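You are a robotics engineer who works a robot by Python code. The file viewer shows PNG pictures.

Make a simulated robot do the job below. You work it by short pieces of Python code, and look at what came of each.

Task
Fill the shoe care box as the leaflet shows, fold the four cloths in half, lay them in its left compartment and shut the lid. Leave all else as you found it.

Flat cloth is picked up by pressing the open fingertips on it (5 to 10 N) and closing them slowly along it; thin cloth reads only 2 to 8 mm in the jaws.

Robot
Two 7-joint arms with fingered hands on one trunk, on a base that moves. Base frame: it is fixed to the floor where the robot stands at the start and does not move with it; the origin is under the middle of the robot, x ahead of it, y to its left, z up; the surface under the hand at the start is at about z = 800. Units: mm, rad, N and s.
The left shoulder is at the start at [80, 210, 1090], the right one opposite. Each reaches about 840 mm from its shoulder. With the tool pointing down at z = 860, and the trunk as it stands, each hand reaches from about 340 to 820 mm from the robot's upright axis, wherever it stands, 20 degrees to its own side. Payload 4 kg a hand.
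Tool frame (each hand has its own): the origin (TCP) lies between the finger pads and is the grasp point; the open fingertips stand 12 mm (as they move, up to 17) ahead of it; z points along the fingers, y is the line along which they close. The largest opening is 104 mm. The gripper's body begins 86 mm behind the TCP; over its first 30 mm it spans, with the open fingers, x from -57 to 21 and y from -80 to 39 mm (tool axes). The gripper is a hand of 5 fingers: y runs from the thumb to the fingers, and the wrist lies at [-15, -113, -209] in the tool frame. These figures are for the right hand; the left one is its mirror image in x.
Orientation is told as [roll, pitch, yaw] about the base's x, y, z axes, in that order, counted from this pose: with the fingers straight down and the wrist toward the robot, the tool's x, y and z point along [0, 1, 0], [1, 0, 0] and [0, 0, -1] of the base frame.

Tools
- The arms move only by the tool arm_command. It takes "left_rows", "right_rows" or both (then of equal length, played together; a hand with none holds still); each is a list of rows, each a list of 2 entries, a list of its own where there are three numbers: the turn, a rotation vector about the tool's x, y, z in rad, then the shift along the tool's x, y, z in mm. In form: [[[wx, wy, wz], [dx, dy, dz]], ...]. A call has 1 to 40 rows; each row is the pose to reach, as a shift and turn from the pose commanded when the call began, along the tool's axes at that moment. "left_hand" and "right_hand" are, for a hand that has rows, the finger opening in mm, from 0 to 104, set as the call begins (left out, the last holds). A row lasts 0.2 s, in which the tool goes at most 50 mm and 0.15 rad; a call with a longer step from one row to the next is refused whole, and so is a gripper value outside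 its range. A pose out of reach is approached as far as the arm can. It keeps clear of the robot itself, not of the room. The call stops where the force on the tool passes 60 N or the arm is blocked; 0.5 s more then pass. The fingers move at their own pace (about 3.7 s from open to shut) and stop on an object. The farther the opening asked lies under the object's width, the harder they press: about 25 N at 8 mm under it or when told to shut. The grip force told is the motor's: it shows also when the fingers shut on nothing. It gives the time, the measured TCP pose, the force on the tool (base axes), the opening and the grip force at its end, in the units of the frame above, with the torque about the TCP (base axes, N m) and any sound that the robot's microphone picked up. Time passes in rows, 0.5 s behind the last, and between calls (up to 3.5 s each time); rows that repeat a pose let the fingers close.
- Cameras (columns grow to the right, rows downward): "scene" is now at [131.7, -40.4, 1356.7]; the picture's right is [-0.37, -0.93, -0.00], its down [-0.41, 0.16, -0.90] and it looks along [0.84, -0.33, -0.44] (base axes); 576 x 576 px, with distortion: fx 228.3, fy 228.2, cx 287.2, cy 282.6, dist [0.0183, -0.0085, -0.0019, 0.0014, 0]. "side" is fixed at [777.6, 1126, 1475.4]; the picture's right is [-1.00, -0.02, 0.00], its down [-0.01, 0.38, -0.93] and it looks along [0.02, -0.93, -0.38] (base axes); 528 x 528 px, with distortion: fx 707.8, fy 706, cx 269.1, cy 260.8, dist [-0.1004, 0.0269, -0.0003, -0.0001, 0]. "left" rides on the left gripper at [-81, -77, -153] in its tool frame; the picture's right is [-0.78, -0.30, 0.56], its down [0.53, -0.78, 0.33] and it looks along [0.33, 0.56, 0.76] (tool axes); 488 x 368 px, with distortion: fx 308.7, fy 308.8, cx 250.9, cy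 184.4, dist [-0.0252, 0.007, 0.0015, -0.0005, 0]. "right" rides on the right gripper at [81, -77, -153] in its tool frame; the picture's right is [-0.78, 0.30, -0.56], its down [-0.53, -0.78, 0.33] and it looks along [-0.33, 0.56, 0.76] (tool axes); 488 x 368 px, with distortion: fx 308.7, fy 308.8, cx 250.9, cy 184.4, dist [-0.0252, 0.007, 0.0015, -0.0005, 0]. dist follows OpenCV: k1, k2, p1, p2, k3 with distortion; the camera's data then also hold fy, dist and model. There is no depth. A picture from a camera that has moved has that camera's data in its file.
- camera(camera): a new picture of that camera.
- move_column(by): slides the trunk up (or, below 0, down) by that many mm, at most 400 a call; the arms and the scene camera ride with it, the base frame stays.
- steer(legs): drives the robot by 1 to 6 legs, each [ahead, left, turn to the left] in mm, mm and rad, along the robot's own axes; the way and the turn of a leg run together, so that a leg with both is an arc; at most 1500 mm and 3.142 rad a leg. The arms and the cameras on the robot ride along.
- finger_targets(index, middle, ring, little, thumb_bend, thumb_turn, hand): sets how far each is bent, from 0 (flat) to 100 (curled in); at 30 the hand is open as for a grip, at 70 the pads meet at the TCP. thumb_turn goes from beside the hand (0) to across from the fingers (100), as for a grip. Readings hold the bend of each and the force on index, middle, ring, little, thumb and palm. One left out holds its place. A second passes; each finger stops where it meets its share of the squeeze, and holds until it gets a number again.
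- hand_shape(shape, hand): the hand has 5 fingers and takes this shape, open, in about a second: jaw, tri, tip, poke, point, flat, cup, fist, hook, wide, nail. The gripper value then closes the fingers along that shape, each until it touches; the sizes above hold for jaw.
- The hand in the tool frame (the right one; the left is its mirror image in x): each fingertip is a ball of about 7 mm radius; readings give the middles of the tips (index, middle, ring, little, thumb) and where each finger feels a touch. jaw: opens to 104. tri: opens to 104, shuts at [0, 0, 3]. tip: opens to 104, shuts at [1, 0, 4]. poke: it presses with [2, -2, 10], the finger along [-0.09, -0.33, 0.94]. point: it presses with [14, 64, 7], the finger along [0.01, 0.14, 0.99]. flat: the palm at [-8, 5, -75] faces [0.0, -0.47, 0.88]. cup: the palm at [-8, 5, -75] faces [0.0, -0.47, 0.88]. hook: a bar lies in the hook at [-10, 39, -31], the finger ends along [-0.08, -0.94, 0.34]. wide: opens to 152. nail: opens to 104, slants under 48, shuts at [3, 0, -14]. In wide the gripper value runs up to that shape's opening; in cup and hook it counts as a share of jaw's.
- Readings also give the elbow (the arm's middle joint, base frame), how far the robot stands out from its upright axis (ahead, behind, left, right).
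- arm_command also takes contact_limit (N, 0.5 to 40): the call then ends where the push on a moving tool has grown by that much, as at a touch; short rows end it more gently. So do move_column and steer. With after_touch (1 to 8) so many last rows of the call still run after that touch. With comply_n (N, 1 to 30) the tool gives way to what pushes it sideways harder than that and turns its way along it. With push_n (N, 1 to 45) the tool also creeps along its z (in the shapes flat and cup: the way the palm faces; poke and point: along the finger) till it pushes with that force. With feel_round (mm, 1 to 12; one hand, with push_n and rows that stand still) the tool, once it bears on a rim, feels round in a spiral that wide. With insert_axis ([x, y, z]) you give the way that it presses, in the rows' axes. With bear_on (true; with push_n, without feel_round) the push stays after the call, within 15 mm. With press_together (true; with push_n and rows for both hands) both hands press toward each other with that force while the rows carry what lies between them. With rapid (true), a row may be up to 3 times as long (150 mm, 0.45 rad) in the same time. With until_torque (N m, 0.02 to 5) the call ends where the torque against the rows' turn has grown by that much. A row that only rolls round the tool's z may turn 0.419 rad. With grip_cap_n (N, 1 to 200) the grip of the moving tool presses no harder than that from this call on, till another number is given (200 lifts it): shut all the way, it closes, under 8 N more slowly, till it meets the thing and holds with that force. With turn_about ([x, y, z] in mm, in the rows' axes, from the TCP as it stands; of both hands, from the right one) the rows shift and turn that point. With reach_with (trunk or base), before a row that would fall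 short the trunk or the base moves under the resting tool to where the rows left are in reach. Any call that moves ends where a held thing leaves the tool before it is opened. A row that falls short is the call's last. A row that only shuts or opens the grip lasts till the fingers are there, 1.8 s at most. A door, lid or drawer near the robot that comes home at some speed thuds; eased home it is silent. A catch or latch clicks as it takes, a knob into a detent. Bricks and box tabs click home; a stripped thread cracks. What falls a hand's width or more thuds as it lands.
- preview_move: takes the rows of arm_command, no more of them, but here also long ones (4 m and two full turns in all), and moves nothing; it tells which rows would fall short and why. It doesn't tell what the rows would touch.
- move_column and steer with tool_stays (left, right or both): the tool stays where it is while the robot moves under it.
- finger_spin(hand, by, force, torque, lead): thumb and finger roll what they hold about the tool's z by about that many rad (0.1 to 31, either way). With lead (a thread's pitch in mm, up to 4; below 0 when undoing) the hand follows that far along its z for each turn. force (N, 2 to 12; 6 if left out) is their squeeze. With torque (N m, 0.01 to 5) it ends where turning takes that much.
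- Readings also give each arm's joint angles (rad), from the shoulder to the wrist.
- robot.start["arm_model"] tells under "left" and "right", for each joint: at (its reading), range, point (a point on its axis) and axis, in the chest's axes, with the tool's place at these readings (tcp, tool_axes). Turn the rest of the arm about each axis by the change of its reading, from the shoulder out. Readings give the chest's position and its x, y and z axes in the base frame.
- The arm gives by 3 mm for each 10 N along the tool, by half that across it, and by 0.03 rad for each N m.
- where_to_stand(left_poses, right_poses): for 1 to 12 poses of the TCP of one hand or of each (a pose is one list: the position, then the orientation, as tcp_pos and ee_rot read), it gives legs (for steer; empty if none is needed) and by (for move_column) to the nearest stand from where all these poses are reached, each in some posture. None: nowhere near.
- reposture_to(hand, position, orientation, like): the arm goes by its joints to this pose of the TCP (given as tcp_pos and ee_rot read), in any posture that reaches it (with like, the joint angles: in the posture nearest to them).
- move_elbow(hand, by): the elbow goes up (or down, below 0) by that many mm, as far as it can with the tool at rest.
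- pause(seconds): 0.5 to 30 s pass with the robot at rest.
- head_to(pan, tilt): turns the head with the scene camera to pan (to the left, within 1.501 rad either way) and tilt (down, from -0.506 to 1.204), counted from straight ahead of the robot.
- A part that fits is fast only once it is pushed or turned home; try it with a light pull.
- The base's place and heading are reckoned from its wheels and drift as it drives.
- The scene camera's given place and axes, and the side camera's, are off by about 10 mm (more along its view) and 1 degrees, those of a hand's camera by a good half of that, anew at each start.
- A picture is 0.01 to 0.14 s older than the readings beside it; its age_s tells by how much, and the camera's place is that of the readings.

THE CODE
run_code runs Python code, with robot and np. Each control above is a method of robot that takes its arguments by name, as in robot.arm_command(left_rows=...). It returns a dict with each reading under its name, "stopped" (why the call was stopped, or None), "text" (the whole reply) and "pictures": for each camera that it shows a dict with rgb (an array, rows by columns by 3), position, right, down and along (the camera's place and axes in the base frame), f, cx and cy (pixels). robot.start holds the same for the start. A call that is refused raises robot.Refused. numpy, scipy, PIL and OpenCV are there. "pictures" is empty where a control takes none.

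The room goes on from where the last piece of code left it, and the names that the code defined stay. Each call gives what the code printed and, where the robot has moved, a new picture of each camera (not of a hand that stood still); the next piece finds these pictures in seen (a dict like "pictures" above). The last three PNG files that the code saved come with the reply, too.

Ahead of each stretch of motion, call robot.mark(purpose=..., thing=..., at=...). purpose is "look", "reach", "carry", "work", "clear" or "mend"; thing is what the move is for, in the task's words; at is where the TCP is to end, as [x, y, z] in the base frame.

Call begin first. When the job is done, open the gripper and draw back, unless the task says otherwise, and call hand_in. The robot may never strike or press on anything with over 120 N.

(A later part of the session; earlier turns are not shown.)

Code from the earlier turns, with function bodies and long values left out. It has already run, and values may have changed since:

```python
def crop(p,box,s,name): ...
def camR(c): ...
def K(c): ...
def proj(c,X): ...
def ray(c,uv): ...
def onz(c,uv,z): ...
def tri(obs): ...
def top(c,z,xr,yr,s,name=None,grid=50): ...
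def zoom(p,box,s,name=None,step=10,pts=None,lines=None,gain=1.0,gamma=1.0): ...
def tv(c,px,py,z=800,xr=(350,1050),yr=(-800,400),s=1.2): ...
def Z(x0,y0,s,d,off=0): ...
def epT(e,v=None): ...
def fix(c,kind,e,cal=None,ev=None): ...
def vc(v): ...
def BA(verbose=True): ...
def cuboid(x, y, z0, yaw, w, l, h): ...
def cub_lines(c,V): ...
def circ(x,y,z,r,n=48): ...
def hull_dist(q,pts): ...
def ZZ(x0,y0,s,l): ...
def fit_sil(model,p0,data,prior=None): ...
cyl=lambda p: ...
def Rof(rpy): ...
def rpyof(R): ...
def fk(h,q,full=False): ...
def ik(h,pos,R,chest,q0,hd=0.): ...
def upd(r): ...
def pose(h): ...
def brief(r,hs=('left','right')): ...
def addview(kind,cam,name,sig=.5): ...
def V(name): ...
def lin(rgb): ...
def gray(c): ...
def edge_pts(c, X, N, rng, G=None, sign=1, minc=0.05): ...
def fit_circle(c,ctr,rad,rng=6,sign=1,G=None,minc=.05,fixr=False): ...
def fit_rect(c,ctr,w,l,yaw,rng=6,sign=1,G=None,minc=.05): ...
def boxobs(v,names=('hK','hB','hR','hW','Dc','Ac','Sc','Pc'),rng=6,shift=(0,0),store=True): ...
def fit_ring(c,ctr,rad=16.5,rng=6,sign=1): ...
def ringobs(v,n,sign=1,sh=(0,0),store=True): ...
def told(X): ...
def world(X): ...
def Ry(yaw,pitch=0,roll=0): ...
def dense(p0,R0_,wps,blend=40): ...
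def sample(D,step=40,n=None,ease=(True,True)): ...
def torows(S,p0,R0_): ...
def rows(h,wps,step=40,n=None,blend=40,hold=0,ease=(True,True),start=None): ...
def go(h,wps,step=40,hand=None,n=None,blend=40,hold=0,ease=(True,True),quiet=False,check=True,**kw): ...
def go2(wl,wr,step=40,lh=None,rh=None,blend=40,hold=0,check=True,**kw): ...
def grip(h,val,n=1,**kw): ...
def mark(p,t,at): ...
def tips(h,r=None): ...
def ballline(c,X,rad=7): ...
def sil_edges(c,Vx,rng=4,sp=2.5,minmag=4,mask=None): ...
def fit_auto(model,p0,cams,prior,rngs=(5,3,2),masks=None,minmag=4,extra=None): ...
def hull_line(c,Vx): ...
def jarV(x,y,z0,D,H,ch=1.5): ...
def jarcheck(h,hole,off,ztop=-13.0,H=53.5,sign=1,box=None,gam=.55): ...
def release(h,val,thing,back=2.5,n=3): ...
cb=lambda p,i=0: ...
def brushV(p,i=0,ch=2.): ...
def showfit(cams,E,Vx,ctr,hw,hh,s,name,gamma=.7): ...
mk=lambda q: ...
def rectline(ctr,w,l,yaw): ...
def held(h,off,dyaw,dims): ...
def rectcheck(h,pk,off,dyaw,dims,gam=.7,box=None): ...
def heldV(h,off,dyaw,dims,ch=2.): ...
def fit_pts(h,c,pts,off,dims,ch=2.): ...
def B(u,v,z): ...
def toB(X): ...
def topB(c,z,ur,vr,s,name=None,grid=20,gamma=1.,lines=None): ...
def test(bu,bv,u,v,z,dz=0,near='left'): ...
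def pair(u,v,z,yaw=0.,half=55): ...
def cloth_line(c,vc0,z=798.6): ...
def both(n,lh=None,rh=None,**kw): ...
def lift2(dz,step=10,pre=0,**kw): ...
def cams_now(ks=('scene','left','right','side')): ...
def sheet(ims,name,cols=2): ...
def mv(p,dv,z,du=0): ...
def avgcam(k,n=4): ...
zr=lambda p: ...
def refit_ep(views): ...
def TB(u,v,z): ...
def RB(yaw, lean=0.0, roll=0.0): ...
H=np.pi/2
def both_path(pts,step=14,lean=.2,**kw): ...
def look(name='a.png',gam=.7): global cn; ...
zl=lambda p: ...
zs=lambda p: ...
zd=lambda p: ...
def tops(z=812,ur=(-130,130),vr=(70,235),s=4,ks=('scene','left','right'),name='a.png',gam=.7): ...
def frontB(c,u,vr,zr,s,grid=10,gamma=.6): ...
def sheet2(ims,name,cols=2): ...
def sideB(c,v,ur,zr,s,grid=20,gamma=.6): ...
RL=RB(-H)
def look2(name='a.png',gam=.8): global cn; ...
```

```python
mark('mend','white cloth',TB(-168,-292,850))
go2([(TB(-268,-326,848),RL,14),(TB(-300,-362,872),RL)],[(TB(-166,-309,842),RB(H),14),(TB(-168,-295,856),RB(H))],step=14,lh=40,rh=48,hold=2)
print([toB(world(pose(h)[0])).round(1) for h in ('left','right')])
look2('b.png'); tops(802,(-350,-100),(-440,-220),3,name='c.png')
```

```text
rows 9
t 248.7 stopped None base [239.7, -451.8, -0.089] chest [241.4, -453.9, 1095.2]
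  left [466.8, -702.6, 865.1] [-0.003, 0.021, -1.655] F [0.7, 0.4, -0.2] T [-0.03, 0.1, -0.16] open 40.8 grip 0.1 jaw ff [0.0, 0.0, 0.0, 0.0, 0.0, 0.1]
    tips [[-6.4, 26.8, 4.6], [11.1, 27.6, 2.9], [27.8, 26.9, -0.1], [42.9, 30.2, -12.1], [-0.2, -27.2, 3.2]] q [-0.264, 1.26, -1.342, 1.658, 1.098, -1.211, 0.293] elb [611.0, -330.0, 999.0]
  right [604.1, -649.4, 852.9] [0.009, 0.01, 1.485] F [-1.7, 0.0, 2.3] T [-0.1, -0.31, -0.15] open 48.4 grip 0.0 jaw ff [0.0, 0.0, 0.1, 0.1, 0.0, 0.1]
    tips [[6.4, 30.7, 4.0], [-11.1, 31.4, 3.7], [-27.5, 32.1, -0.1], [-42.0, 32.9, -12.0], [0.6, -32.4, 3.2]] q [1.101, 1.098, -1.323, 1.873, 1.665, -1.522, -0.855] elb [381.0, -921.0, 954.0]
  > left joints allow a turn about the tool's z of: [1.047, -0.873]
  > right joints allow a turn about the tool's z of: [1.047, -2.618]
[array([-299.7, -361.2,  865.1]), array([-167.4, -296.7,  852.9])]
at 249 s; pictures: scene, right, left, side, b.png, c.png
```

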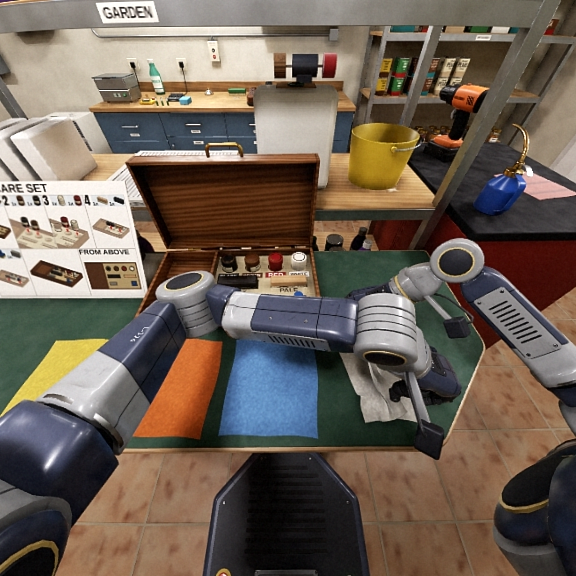

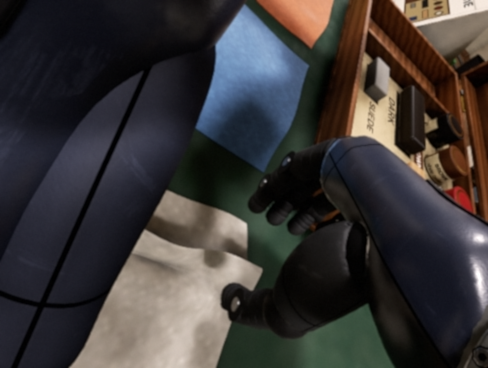

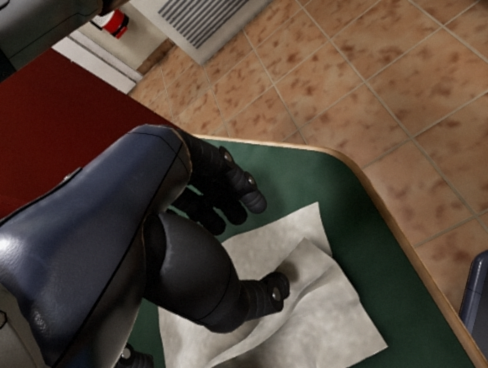

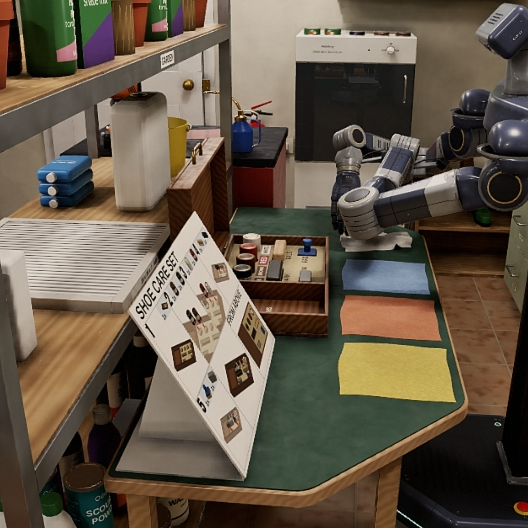

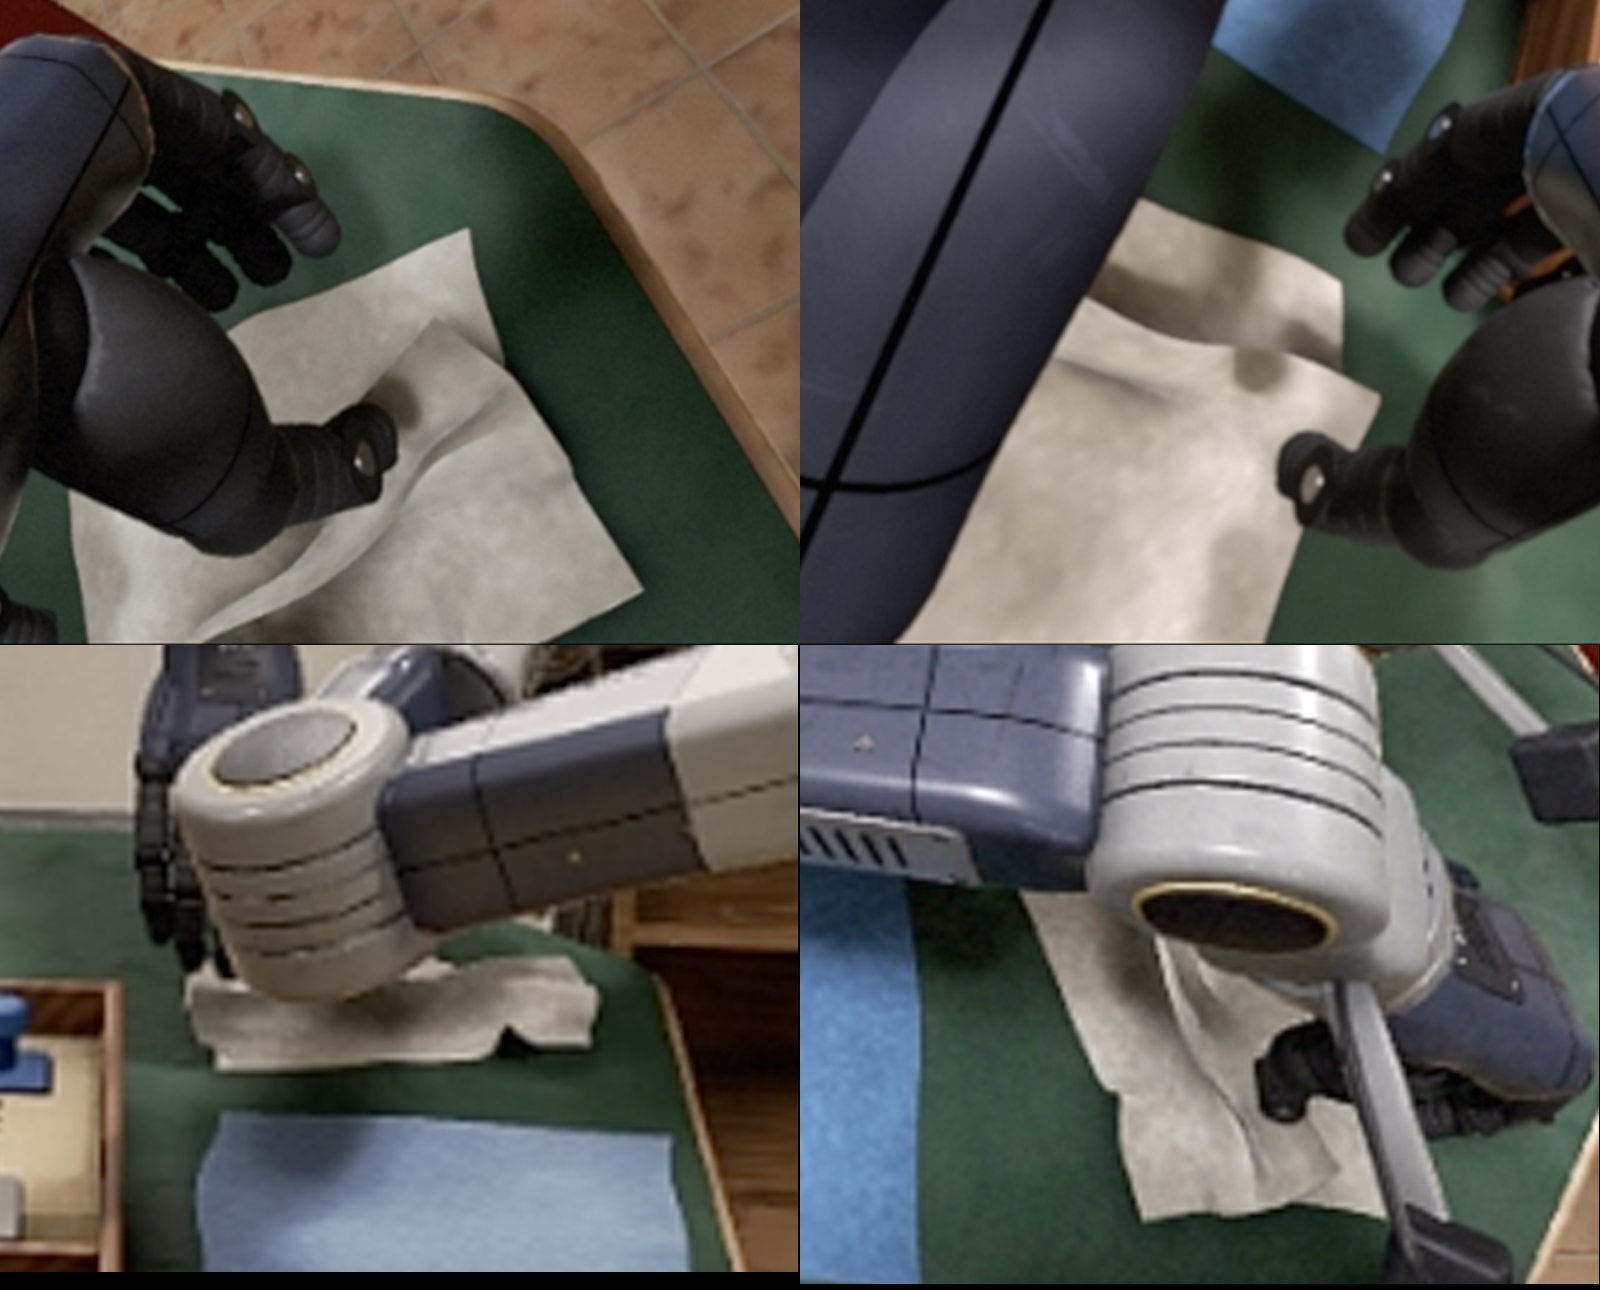

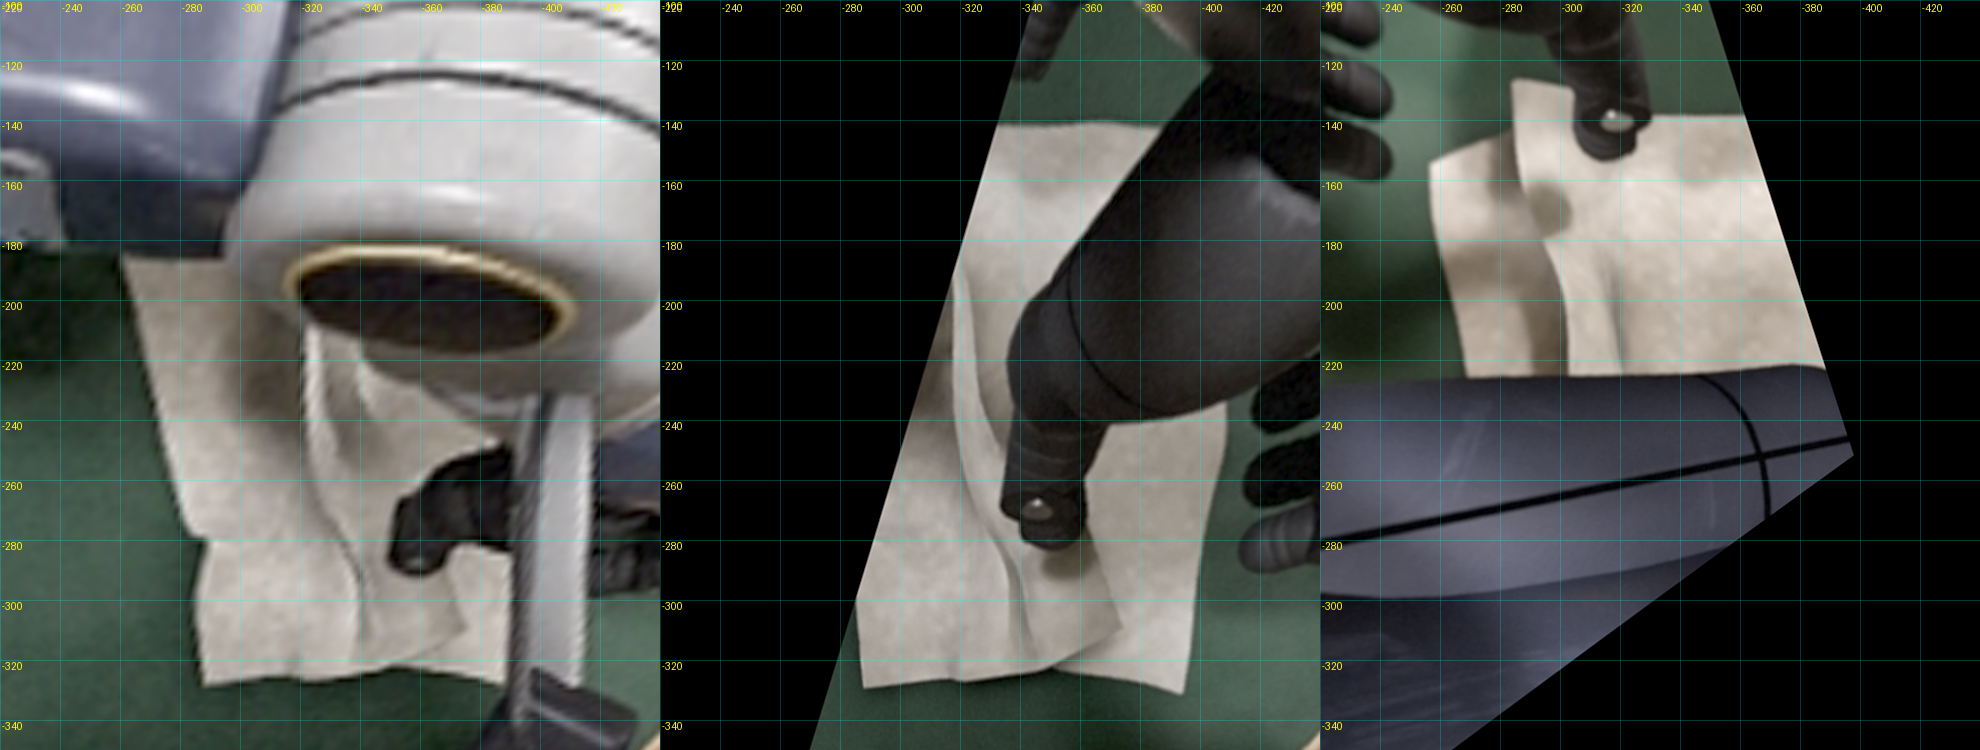

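```python
mark('mend','white cloth',TB(-290,-351,812))
go2([(TB(-290,-351,840),RL,10),(TB(-290,-351,814),RL)],[(TB(-176,-304,838),RB(H),10),(TB(-176,-304,814),RB(H))],step=13,lh=53,rh=38)
both(3,push_n=9)
print([toB(world(pose(h)[0])).round(1) for h in ('left','right')])
look2('b.png')
```

```text
rows 7
t 250.5 stopped None base [239.7, -451.8, -0.089] chest [241.3, -453.8, 1094.9]
  left [477.3, -692.6, 813.4] [0.0, 0.009, -1.654] F [0.1, -0.8, 1.0] T [0.19, -0.04, -0.01] open 52.4 grip 0.1 jaw ff [0.0, 0.1, 0.1, 0.1, 0.0, 0.0]
    tips [[-6.0, 33.3, 4.1], [11.0, 32.3, 3.4], [28.5, 33.6, -0.5], [43.1, 35.3, -11.9], [0.1, -34.2, 2.8]] q [-0.188, 1.14, -1.429, 1.662, 1.002, -1.114, 0.237] elb [604.0, -305.0, 967.0]
  right [594.8, -655.5, 813.6] [-0.003, 0.002, 1.485] F [-1.5, 0.2, 2.6] T [-0.19, -0.23, 0.12] open 38.8 grip 0.2 jaw ff [0.0, 0.0, 0.0, 0.1, 0.0, 0.0]
    tips [[5.3, 26.2, 4.0], [-10.9, 26.1, 3.8], [-28.1, 27.3, 0.3], [-41.8, 29.2, -11.4], [-0.3, -27.1, 3.5]] q [1.197, 1.009, -1.433, 1.881, 1.588, -1.475, -0.955] elb [352.0, -916.0, 933.0]
  > left joints allow a turn about the tool's z of: [1.047, -1.047]
  > right joints allow a turn about the tool's z of: [1.222, -2.618]
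t 251.8 stopped None base [239.7, -451.7, -0.089] chest [240.4, -453.0, 1095.0]
  left [477.2, -693.1, 811.4] [0.0, -0.002, -1.655] F [-1.1, 0.1, 7.4] T [-0.08, -0.06, -0.11] open 52.0 grip 0.1 jaw ff [0.1, 0.0, 0.0, 0.0, 0.0, 0.0]
    tips [[-5.2, 32.4, 3.7], [11.0, 32.3, 3.4], [28.5, 33.6, -0.5], [43.1, 35.3, -11.9], [0.4, -35.3, 2.7]] q [-0.182, 1.129, -1.433, 1.66, 0.995, -1.1, 0.23] elb [603.0, -303.0, 964.0]
  right [594.7, -655.0, 812.1] [-0.005, -0.003, 1.485] F [-0.6, -0.1, 8.3] T [0.03, -0.28, 0.08] open 39.2 grip 0.0 jaw ff [0.0, 0.0, 0.1, 0.0, 0.0, 0.1]
    tips [[6.6, 24.8, 4.4], [-10.6, 25.2, 4.1], [-28.1, 27.3, 0.3], [-41.8, 29.2, -11.4], [-0.3, -27.1, 3.5]] q [1.201, 1.002, -1.436, 1.878, 1.587, -1.473, -0.963] elb [351.0, -915.0, 931.0]
  > left joints allow a turn about the tool's z of: [1.047, -1.222]
  > right joints allow a turn about the tool's z of: [1.222, -2.618]
[array([-290.2, -350.9,  811.4]), array([-176.3, -303.1,  812.1])]
at 252 s; pictures: scene, right, left, side, b.png
```

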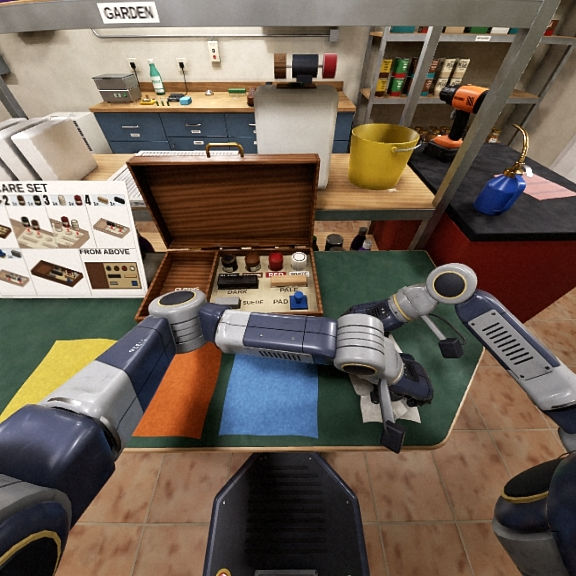

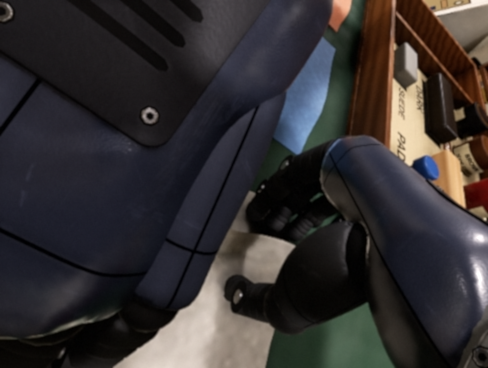

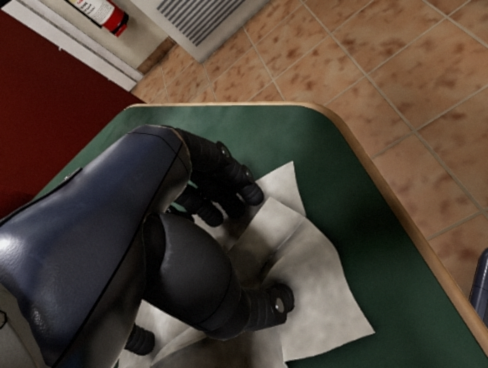

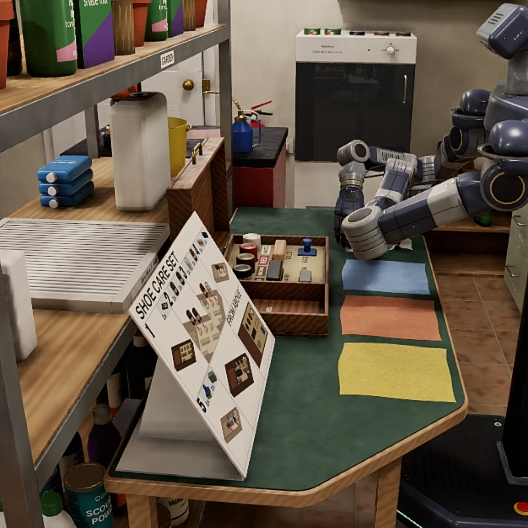

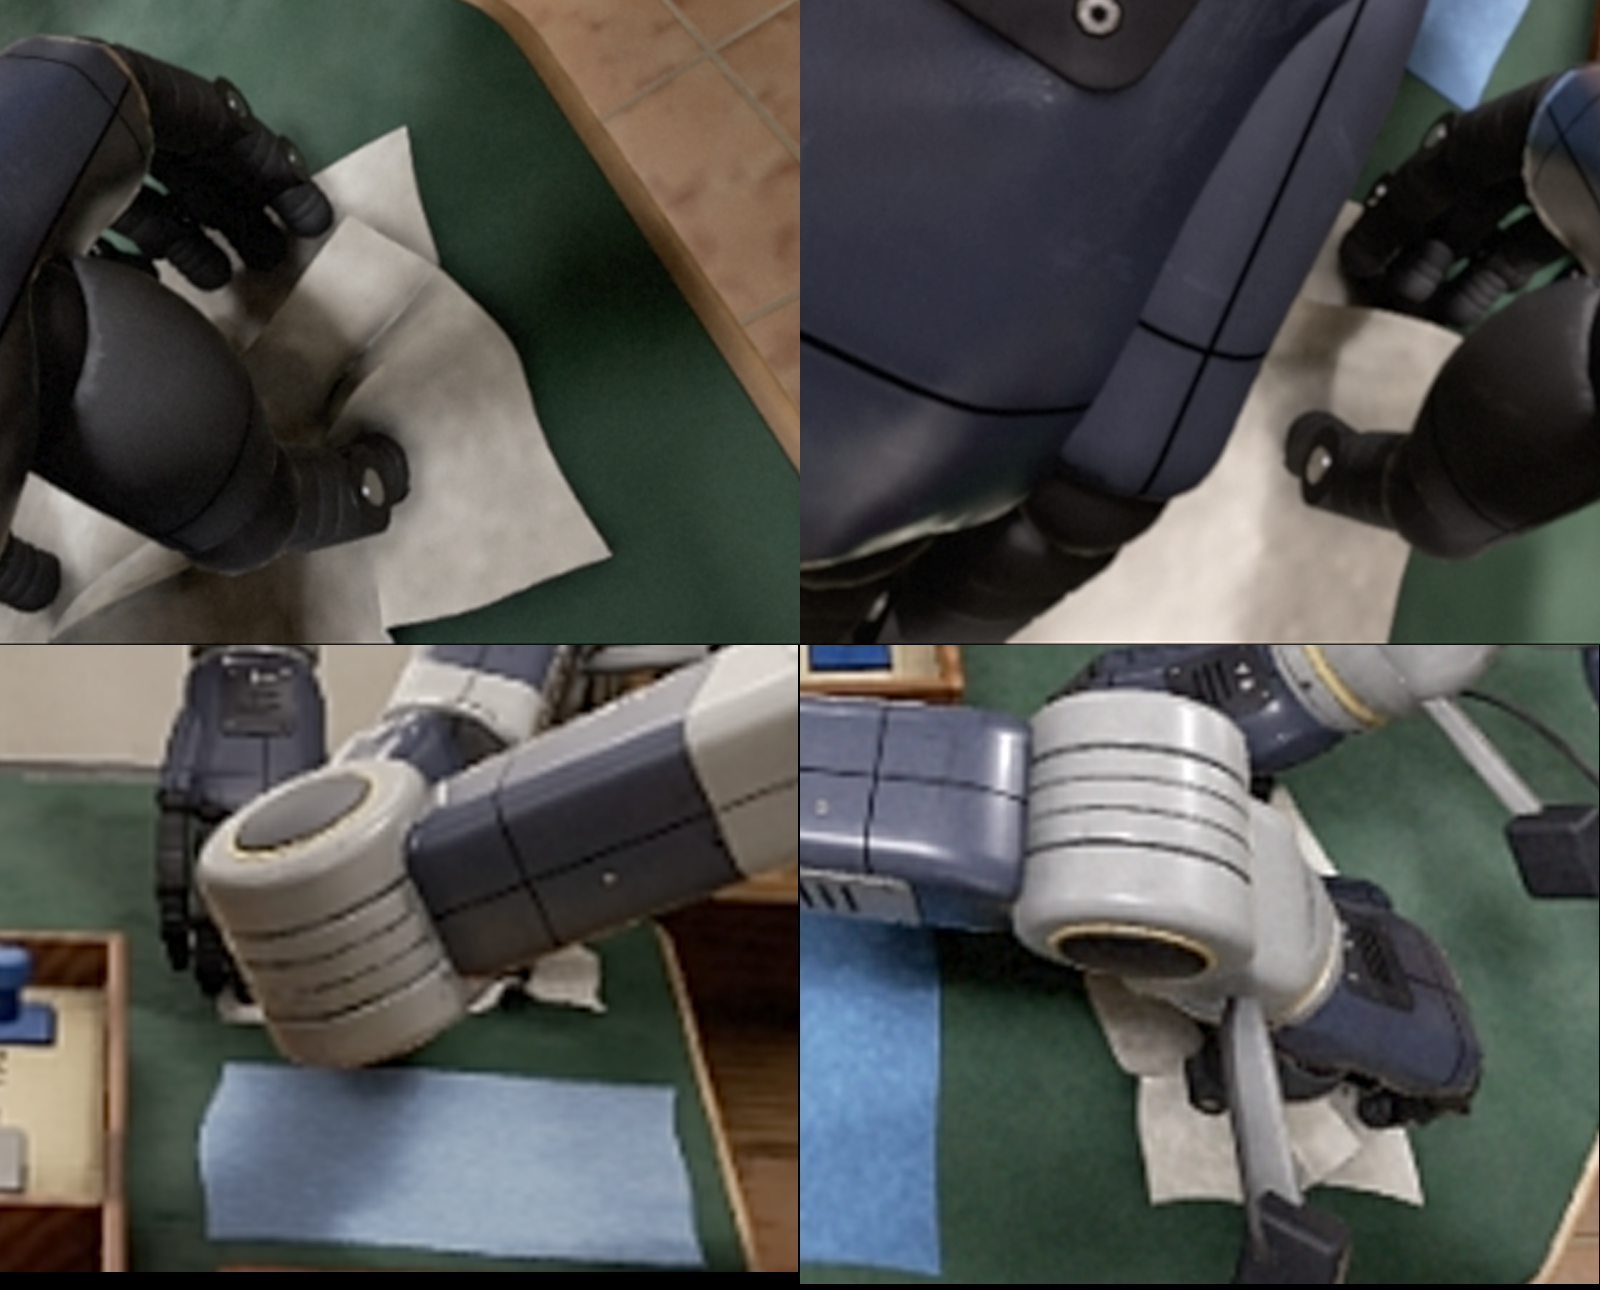

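```python
n=11
L=[[[0,0,0],[0,min(22,2.5*(i+1)),0]] for i in range(n)]
R_=[[[0,0,0],[0,-12*(i+1)/n,0]] for i in range(n)]
r=upd(robot.arm_command(left_rows=L,right_rows=R_,left_hand=102,right_hand=96,push_n=8)); brief(r)
print([toB(world(pose(h)[0])).round(1) for h in ('left','right')])
look2('b.png'); tops(802,(-350,-100),(-460,-220),2.7,name='c.png')
```

```text
t 254.5 stopped None base [239.7, -451.7, -0.089] chest [240.6, -452.8, 1094.9]
  left [476.0, -716.6, 811.3] [0.005, -0.014, -1.653] F [-0.6, 1.5, 7.4] T [-0.62, -0.23, 0.01] open 97.8 grip 0.1 jaw ff [0.0, 0.0, 0.0, 0.1, 0.0, 0.0]
    tips [[-6.6, 57.5, 2.9], [11.4, 55.0, 3.5], [28.5, 58.9, 0.6], [43.1, 57.2, -19.0], [0.1, -58.5, 2.3]] q [-0.257, 1.138, -1.408, 1.581, 0.986, -1.079, 0.229] elb [599.0, -323.0, 966.0]
  right [593.9, -666.2, 811.9] [-0.007, 0.0, 1.485] F [0.5, 3.2, 6.8] T [-0.25, -0.01, 0.05] open 93.0 grip 0.8 jaw ff [0.1, 0.1, 0.0, 0.1, 0.0, 0.1]
    tips [[6.5, 54.0, 4.5], [-11.3, 58.0, 3.6], [-27.6, 52.3, 0.2], [-43.1, 51.6, -15.7], [0.3, -45.6, 3.8]] q [1.227, 1.004, -1.431, 1.868, 1.597, -1.492, -0.995] elb [344.0, -917.0, 932.0]
  > left joints allow a turn about the tool's z of: [0.873, -1.047]
  > right joints allow a turn about the tool's z of: [1.047, -2.618]
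[array([-289.4, -374.4,  811.3]), array([-176.1, -314.3,  811.9])]
at 255 s; pictures: scene, right, left, side, b.png, c.png
```

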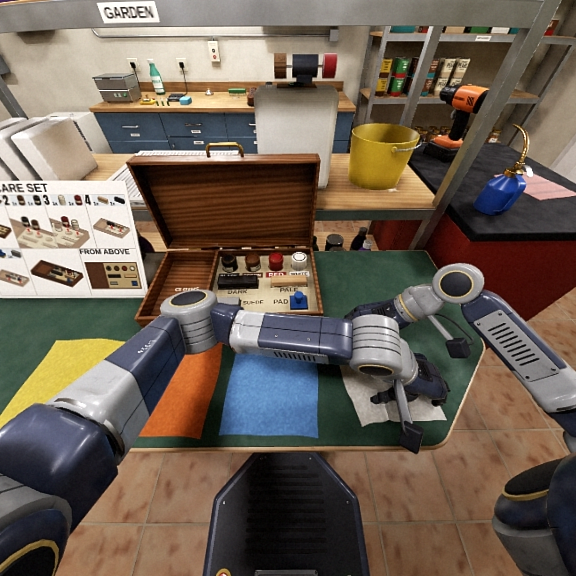

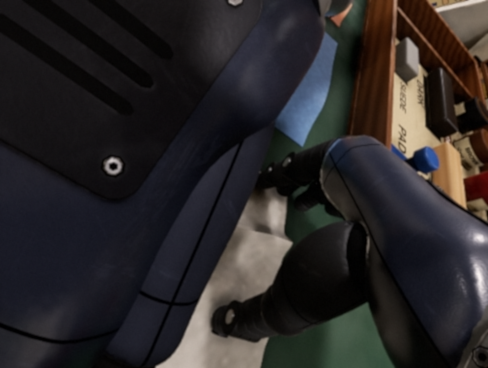

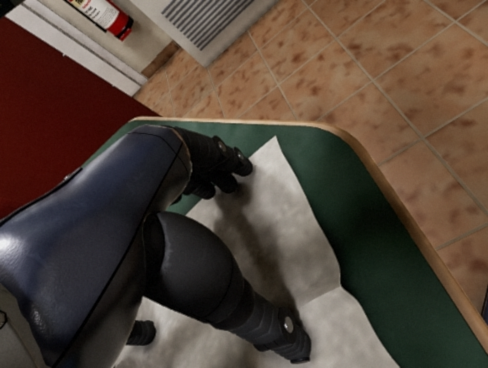

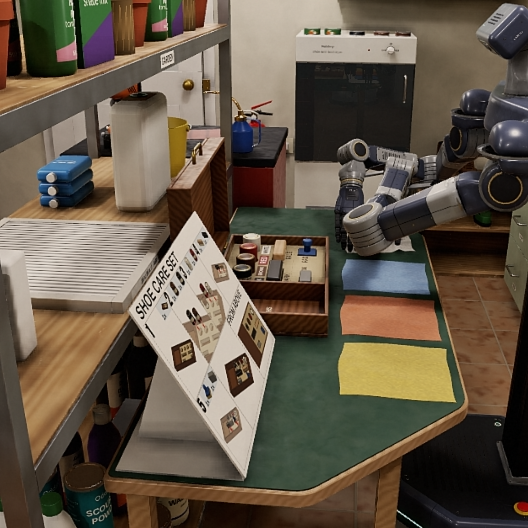

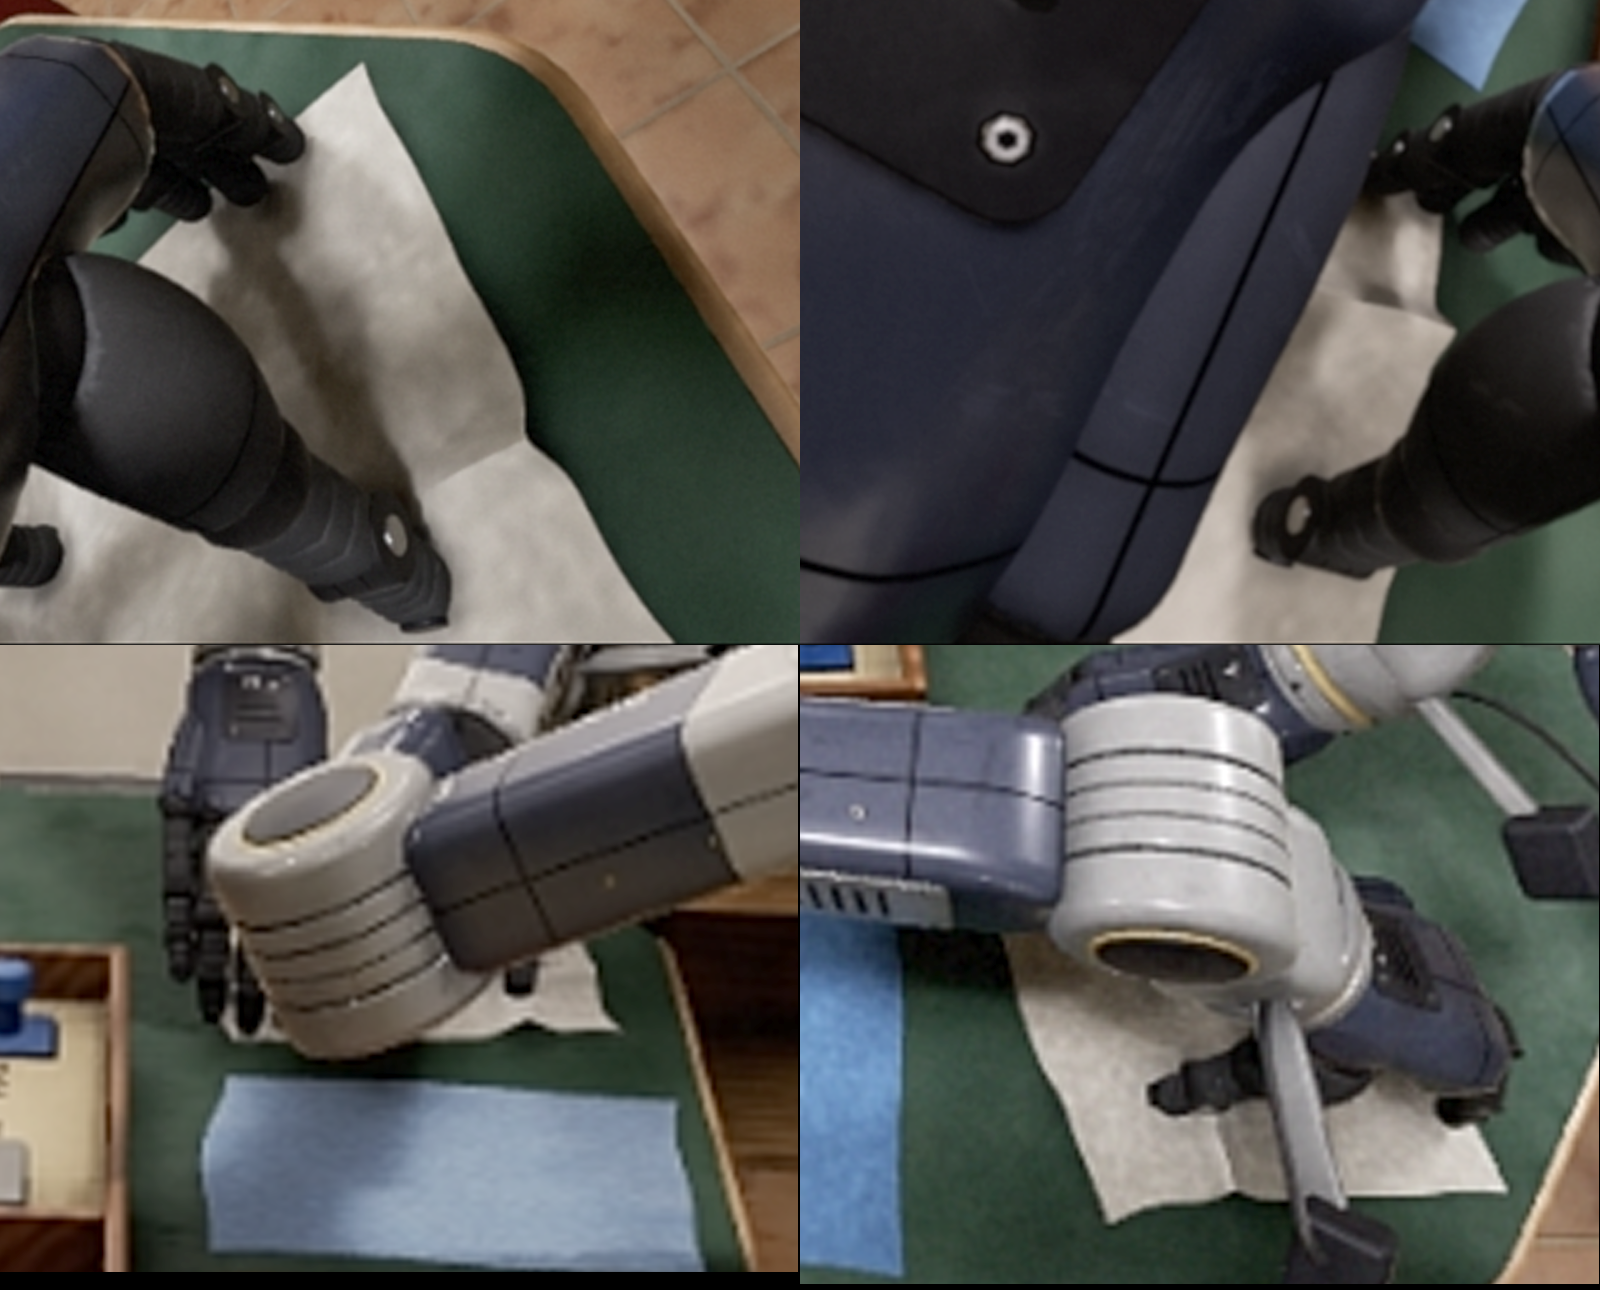

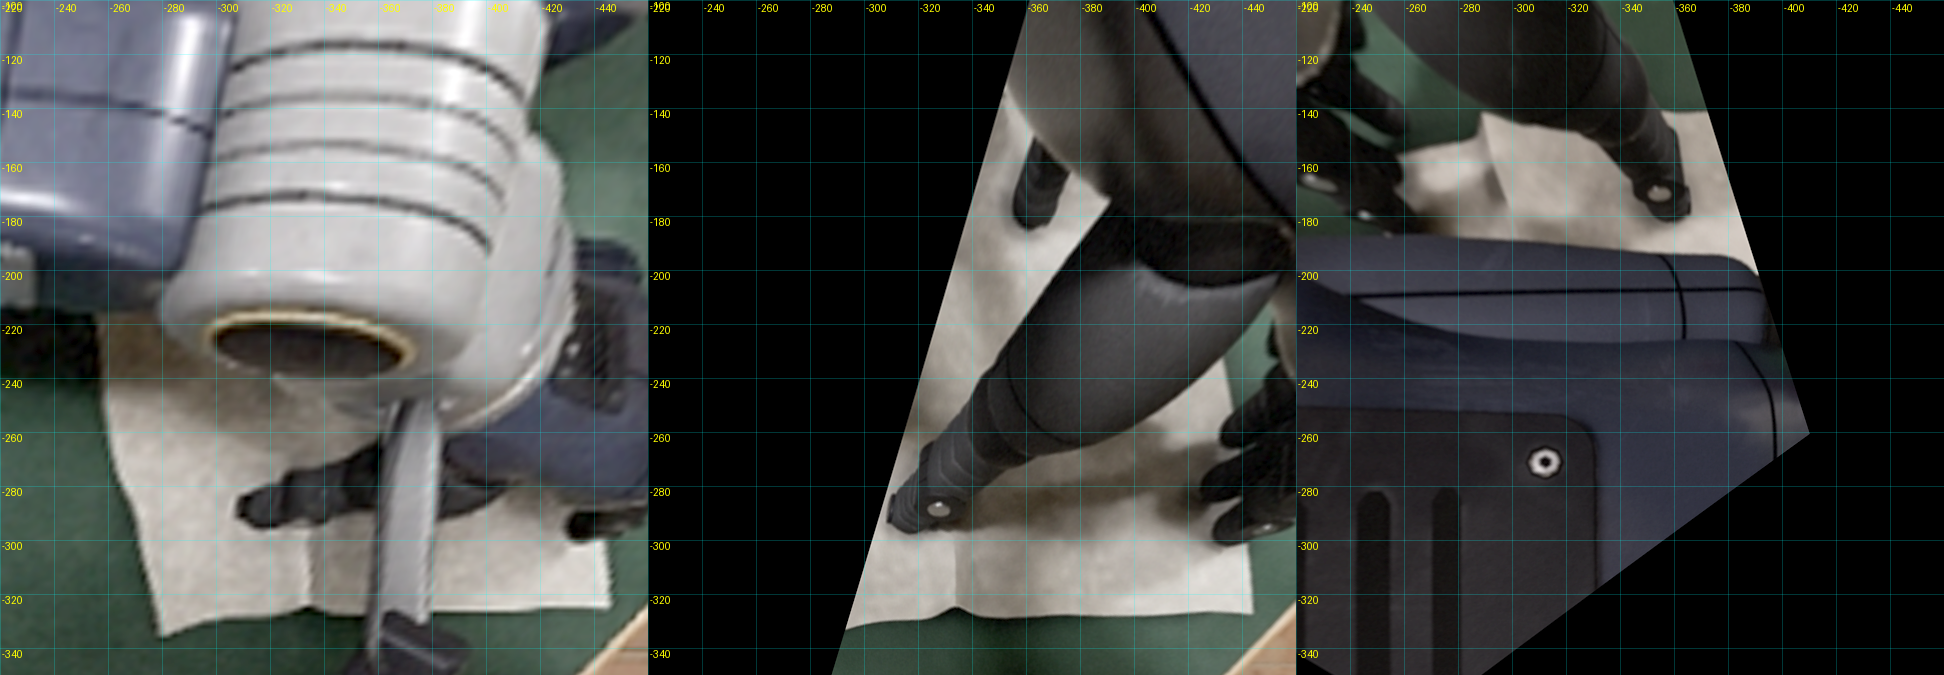

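```python
mark('mend','white cloth',TB(-306,-357,865))
go2([(TB(-291,-373,836),RL,12),(TB(-306,-357,872),RB(-H+.15))],[(TB(-176,-315,836),RB(H),12),(TB(-176,-333,870),RB(H+.15))],step=16,lh=66,rh=66)
print([toB(world(pose(h)[0])).round(1) for h in ('left','right')])
look2('b.png'); tops(802,(-350,-100),(-460,-220),2.7,name='c.png')
```

```text
rows 7
t 255.5 stopped stopped in row 4 (right hand): the held thing left the tool; the commanded pose is now the measured one base [239.7, -451.8, -0.089] chest [241.3, -454.0, 1094.8]
  left [471.3, -709.4, 841.0] [0.0, 0.021, -1.611] F [-0.8, -0.6, -1.3] T [0.0, -0.23, -0.19] open 65.6 grip 0.0 jaw ff [0.1, 0.0, 0.0, 0.0, 0.1, 0.0]
    tips [[-5.9, 39.4, 3.8], [11.2, 41.5, 4.2], [28.0, 39.5, 0.9], [42.0, 36.9, -11.0], [0.3, -39.9, 2.6]] q [-0.278, 1.197, -1.36, 1.628, 1.011, -1.19, 0.316] elb [604.0, -331.0, 981.0]
  right [593.6, -673.0, 843.3] [0.002, -0.002, 1.527] F [-0.7, 1.0, 1.3] T [-0.34, -0.18, 0.02] open 75.2 grip 0.1 jaw ff [0.0, 0.0, 0.0, 0.0, 0.0, 0.0]
    tips [[6.5, 46.0, 4.4], [-11.9, 45.8, 3.7], [-26.6, 45.9, 0.0], [-43.5, 45.8, -13.3], [0.2, -40.6, 2.8]] q [1.189, 1.07, -1.34, 1.862, 1.688, -1.564, -0.983] elb [357.0, -924.0, 947.0]
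  > left joints allow a turn about the tool's z of: [1.047, -0.873]
  > right joints allow a turn about the tool's z of: [1.222, -2.618]
  > stopped in row 4 (right hand): the held thing left the tool; the commanded pose is now the measured one
[array([-294.7, -367.6,  841. ]), array([-175.9, -321.1,  843.3])]
at 256 s; pictures: scene, right, left, side, b.png, c.png
```

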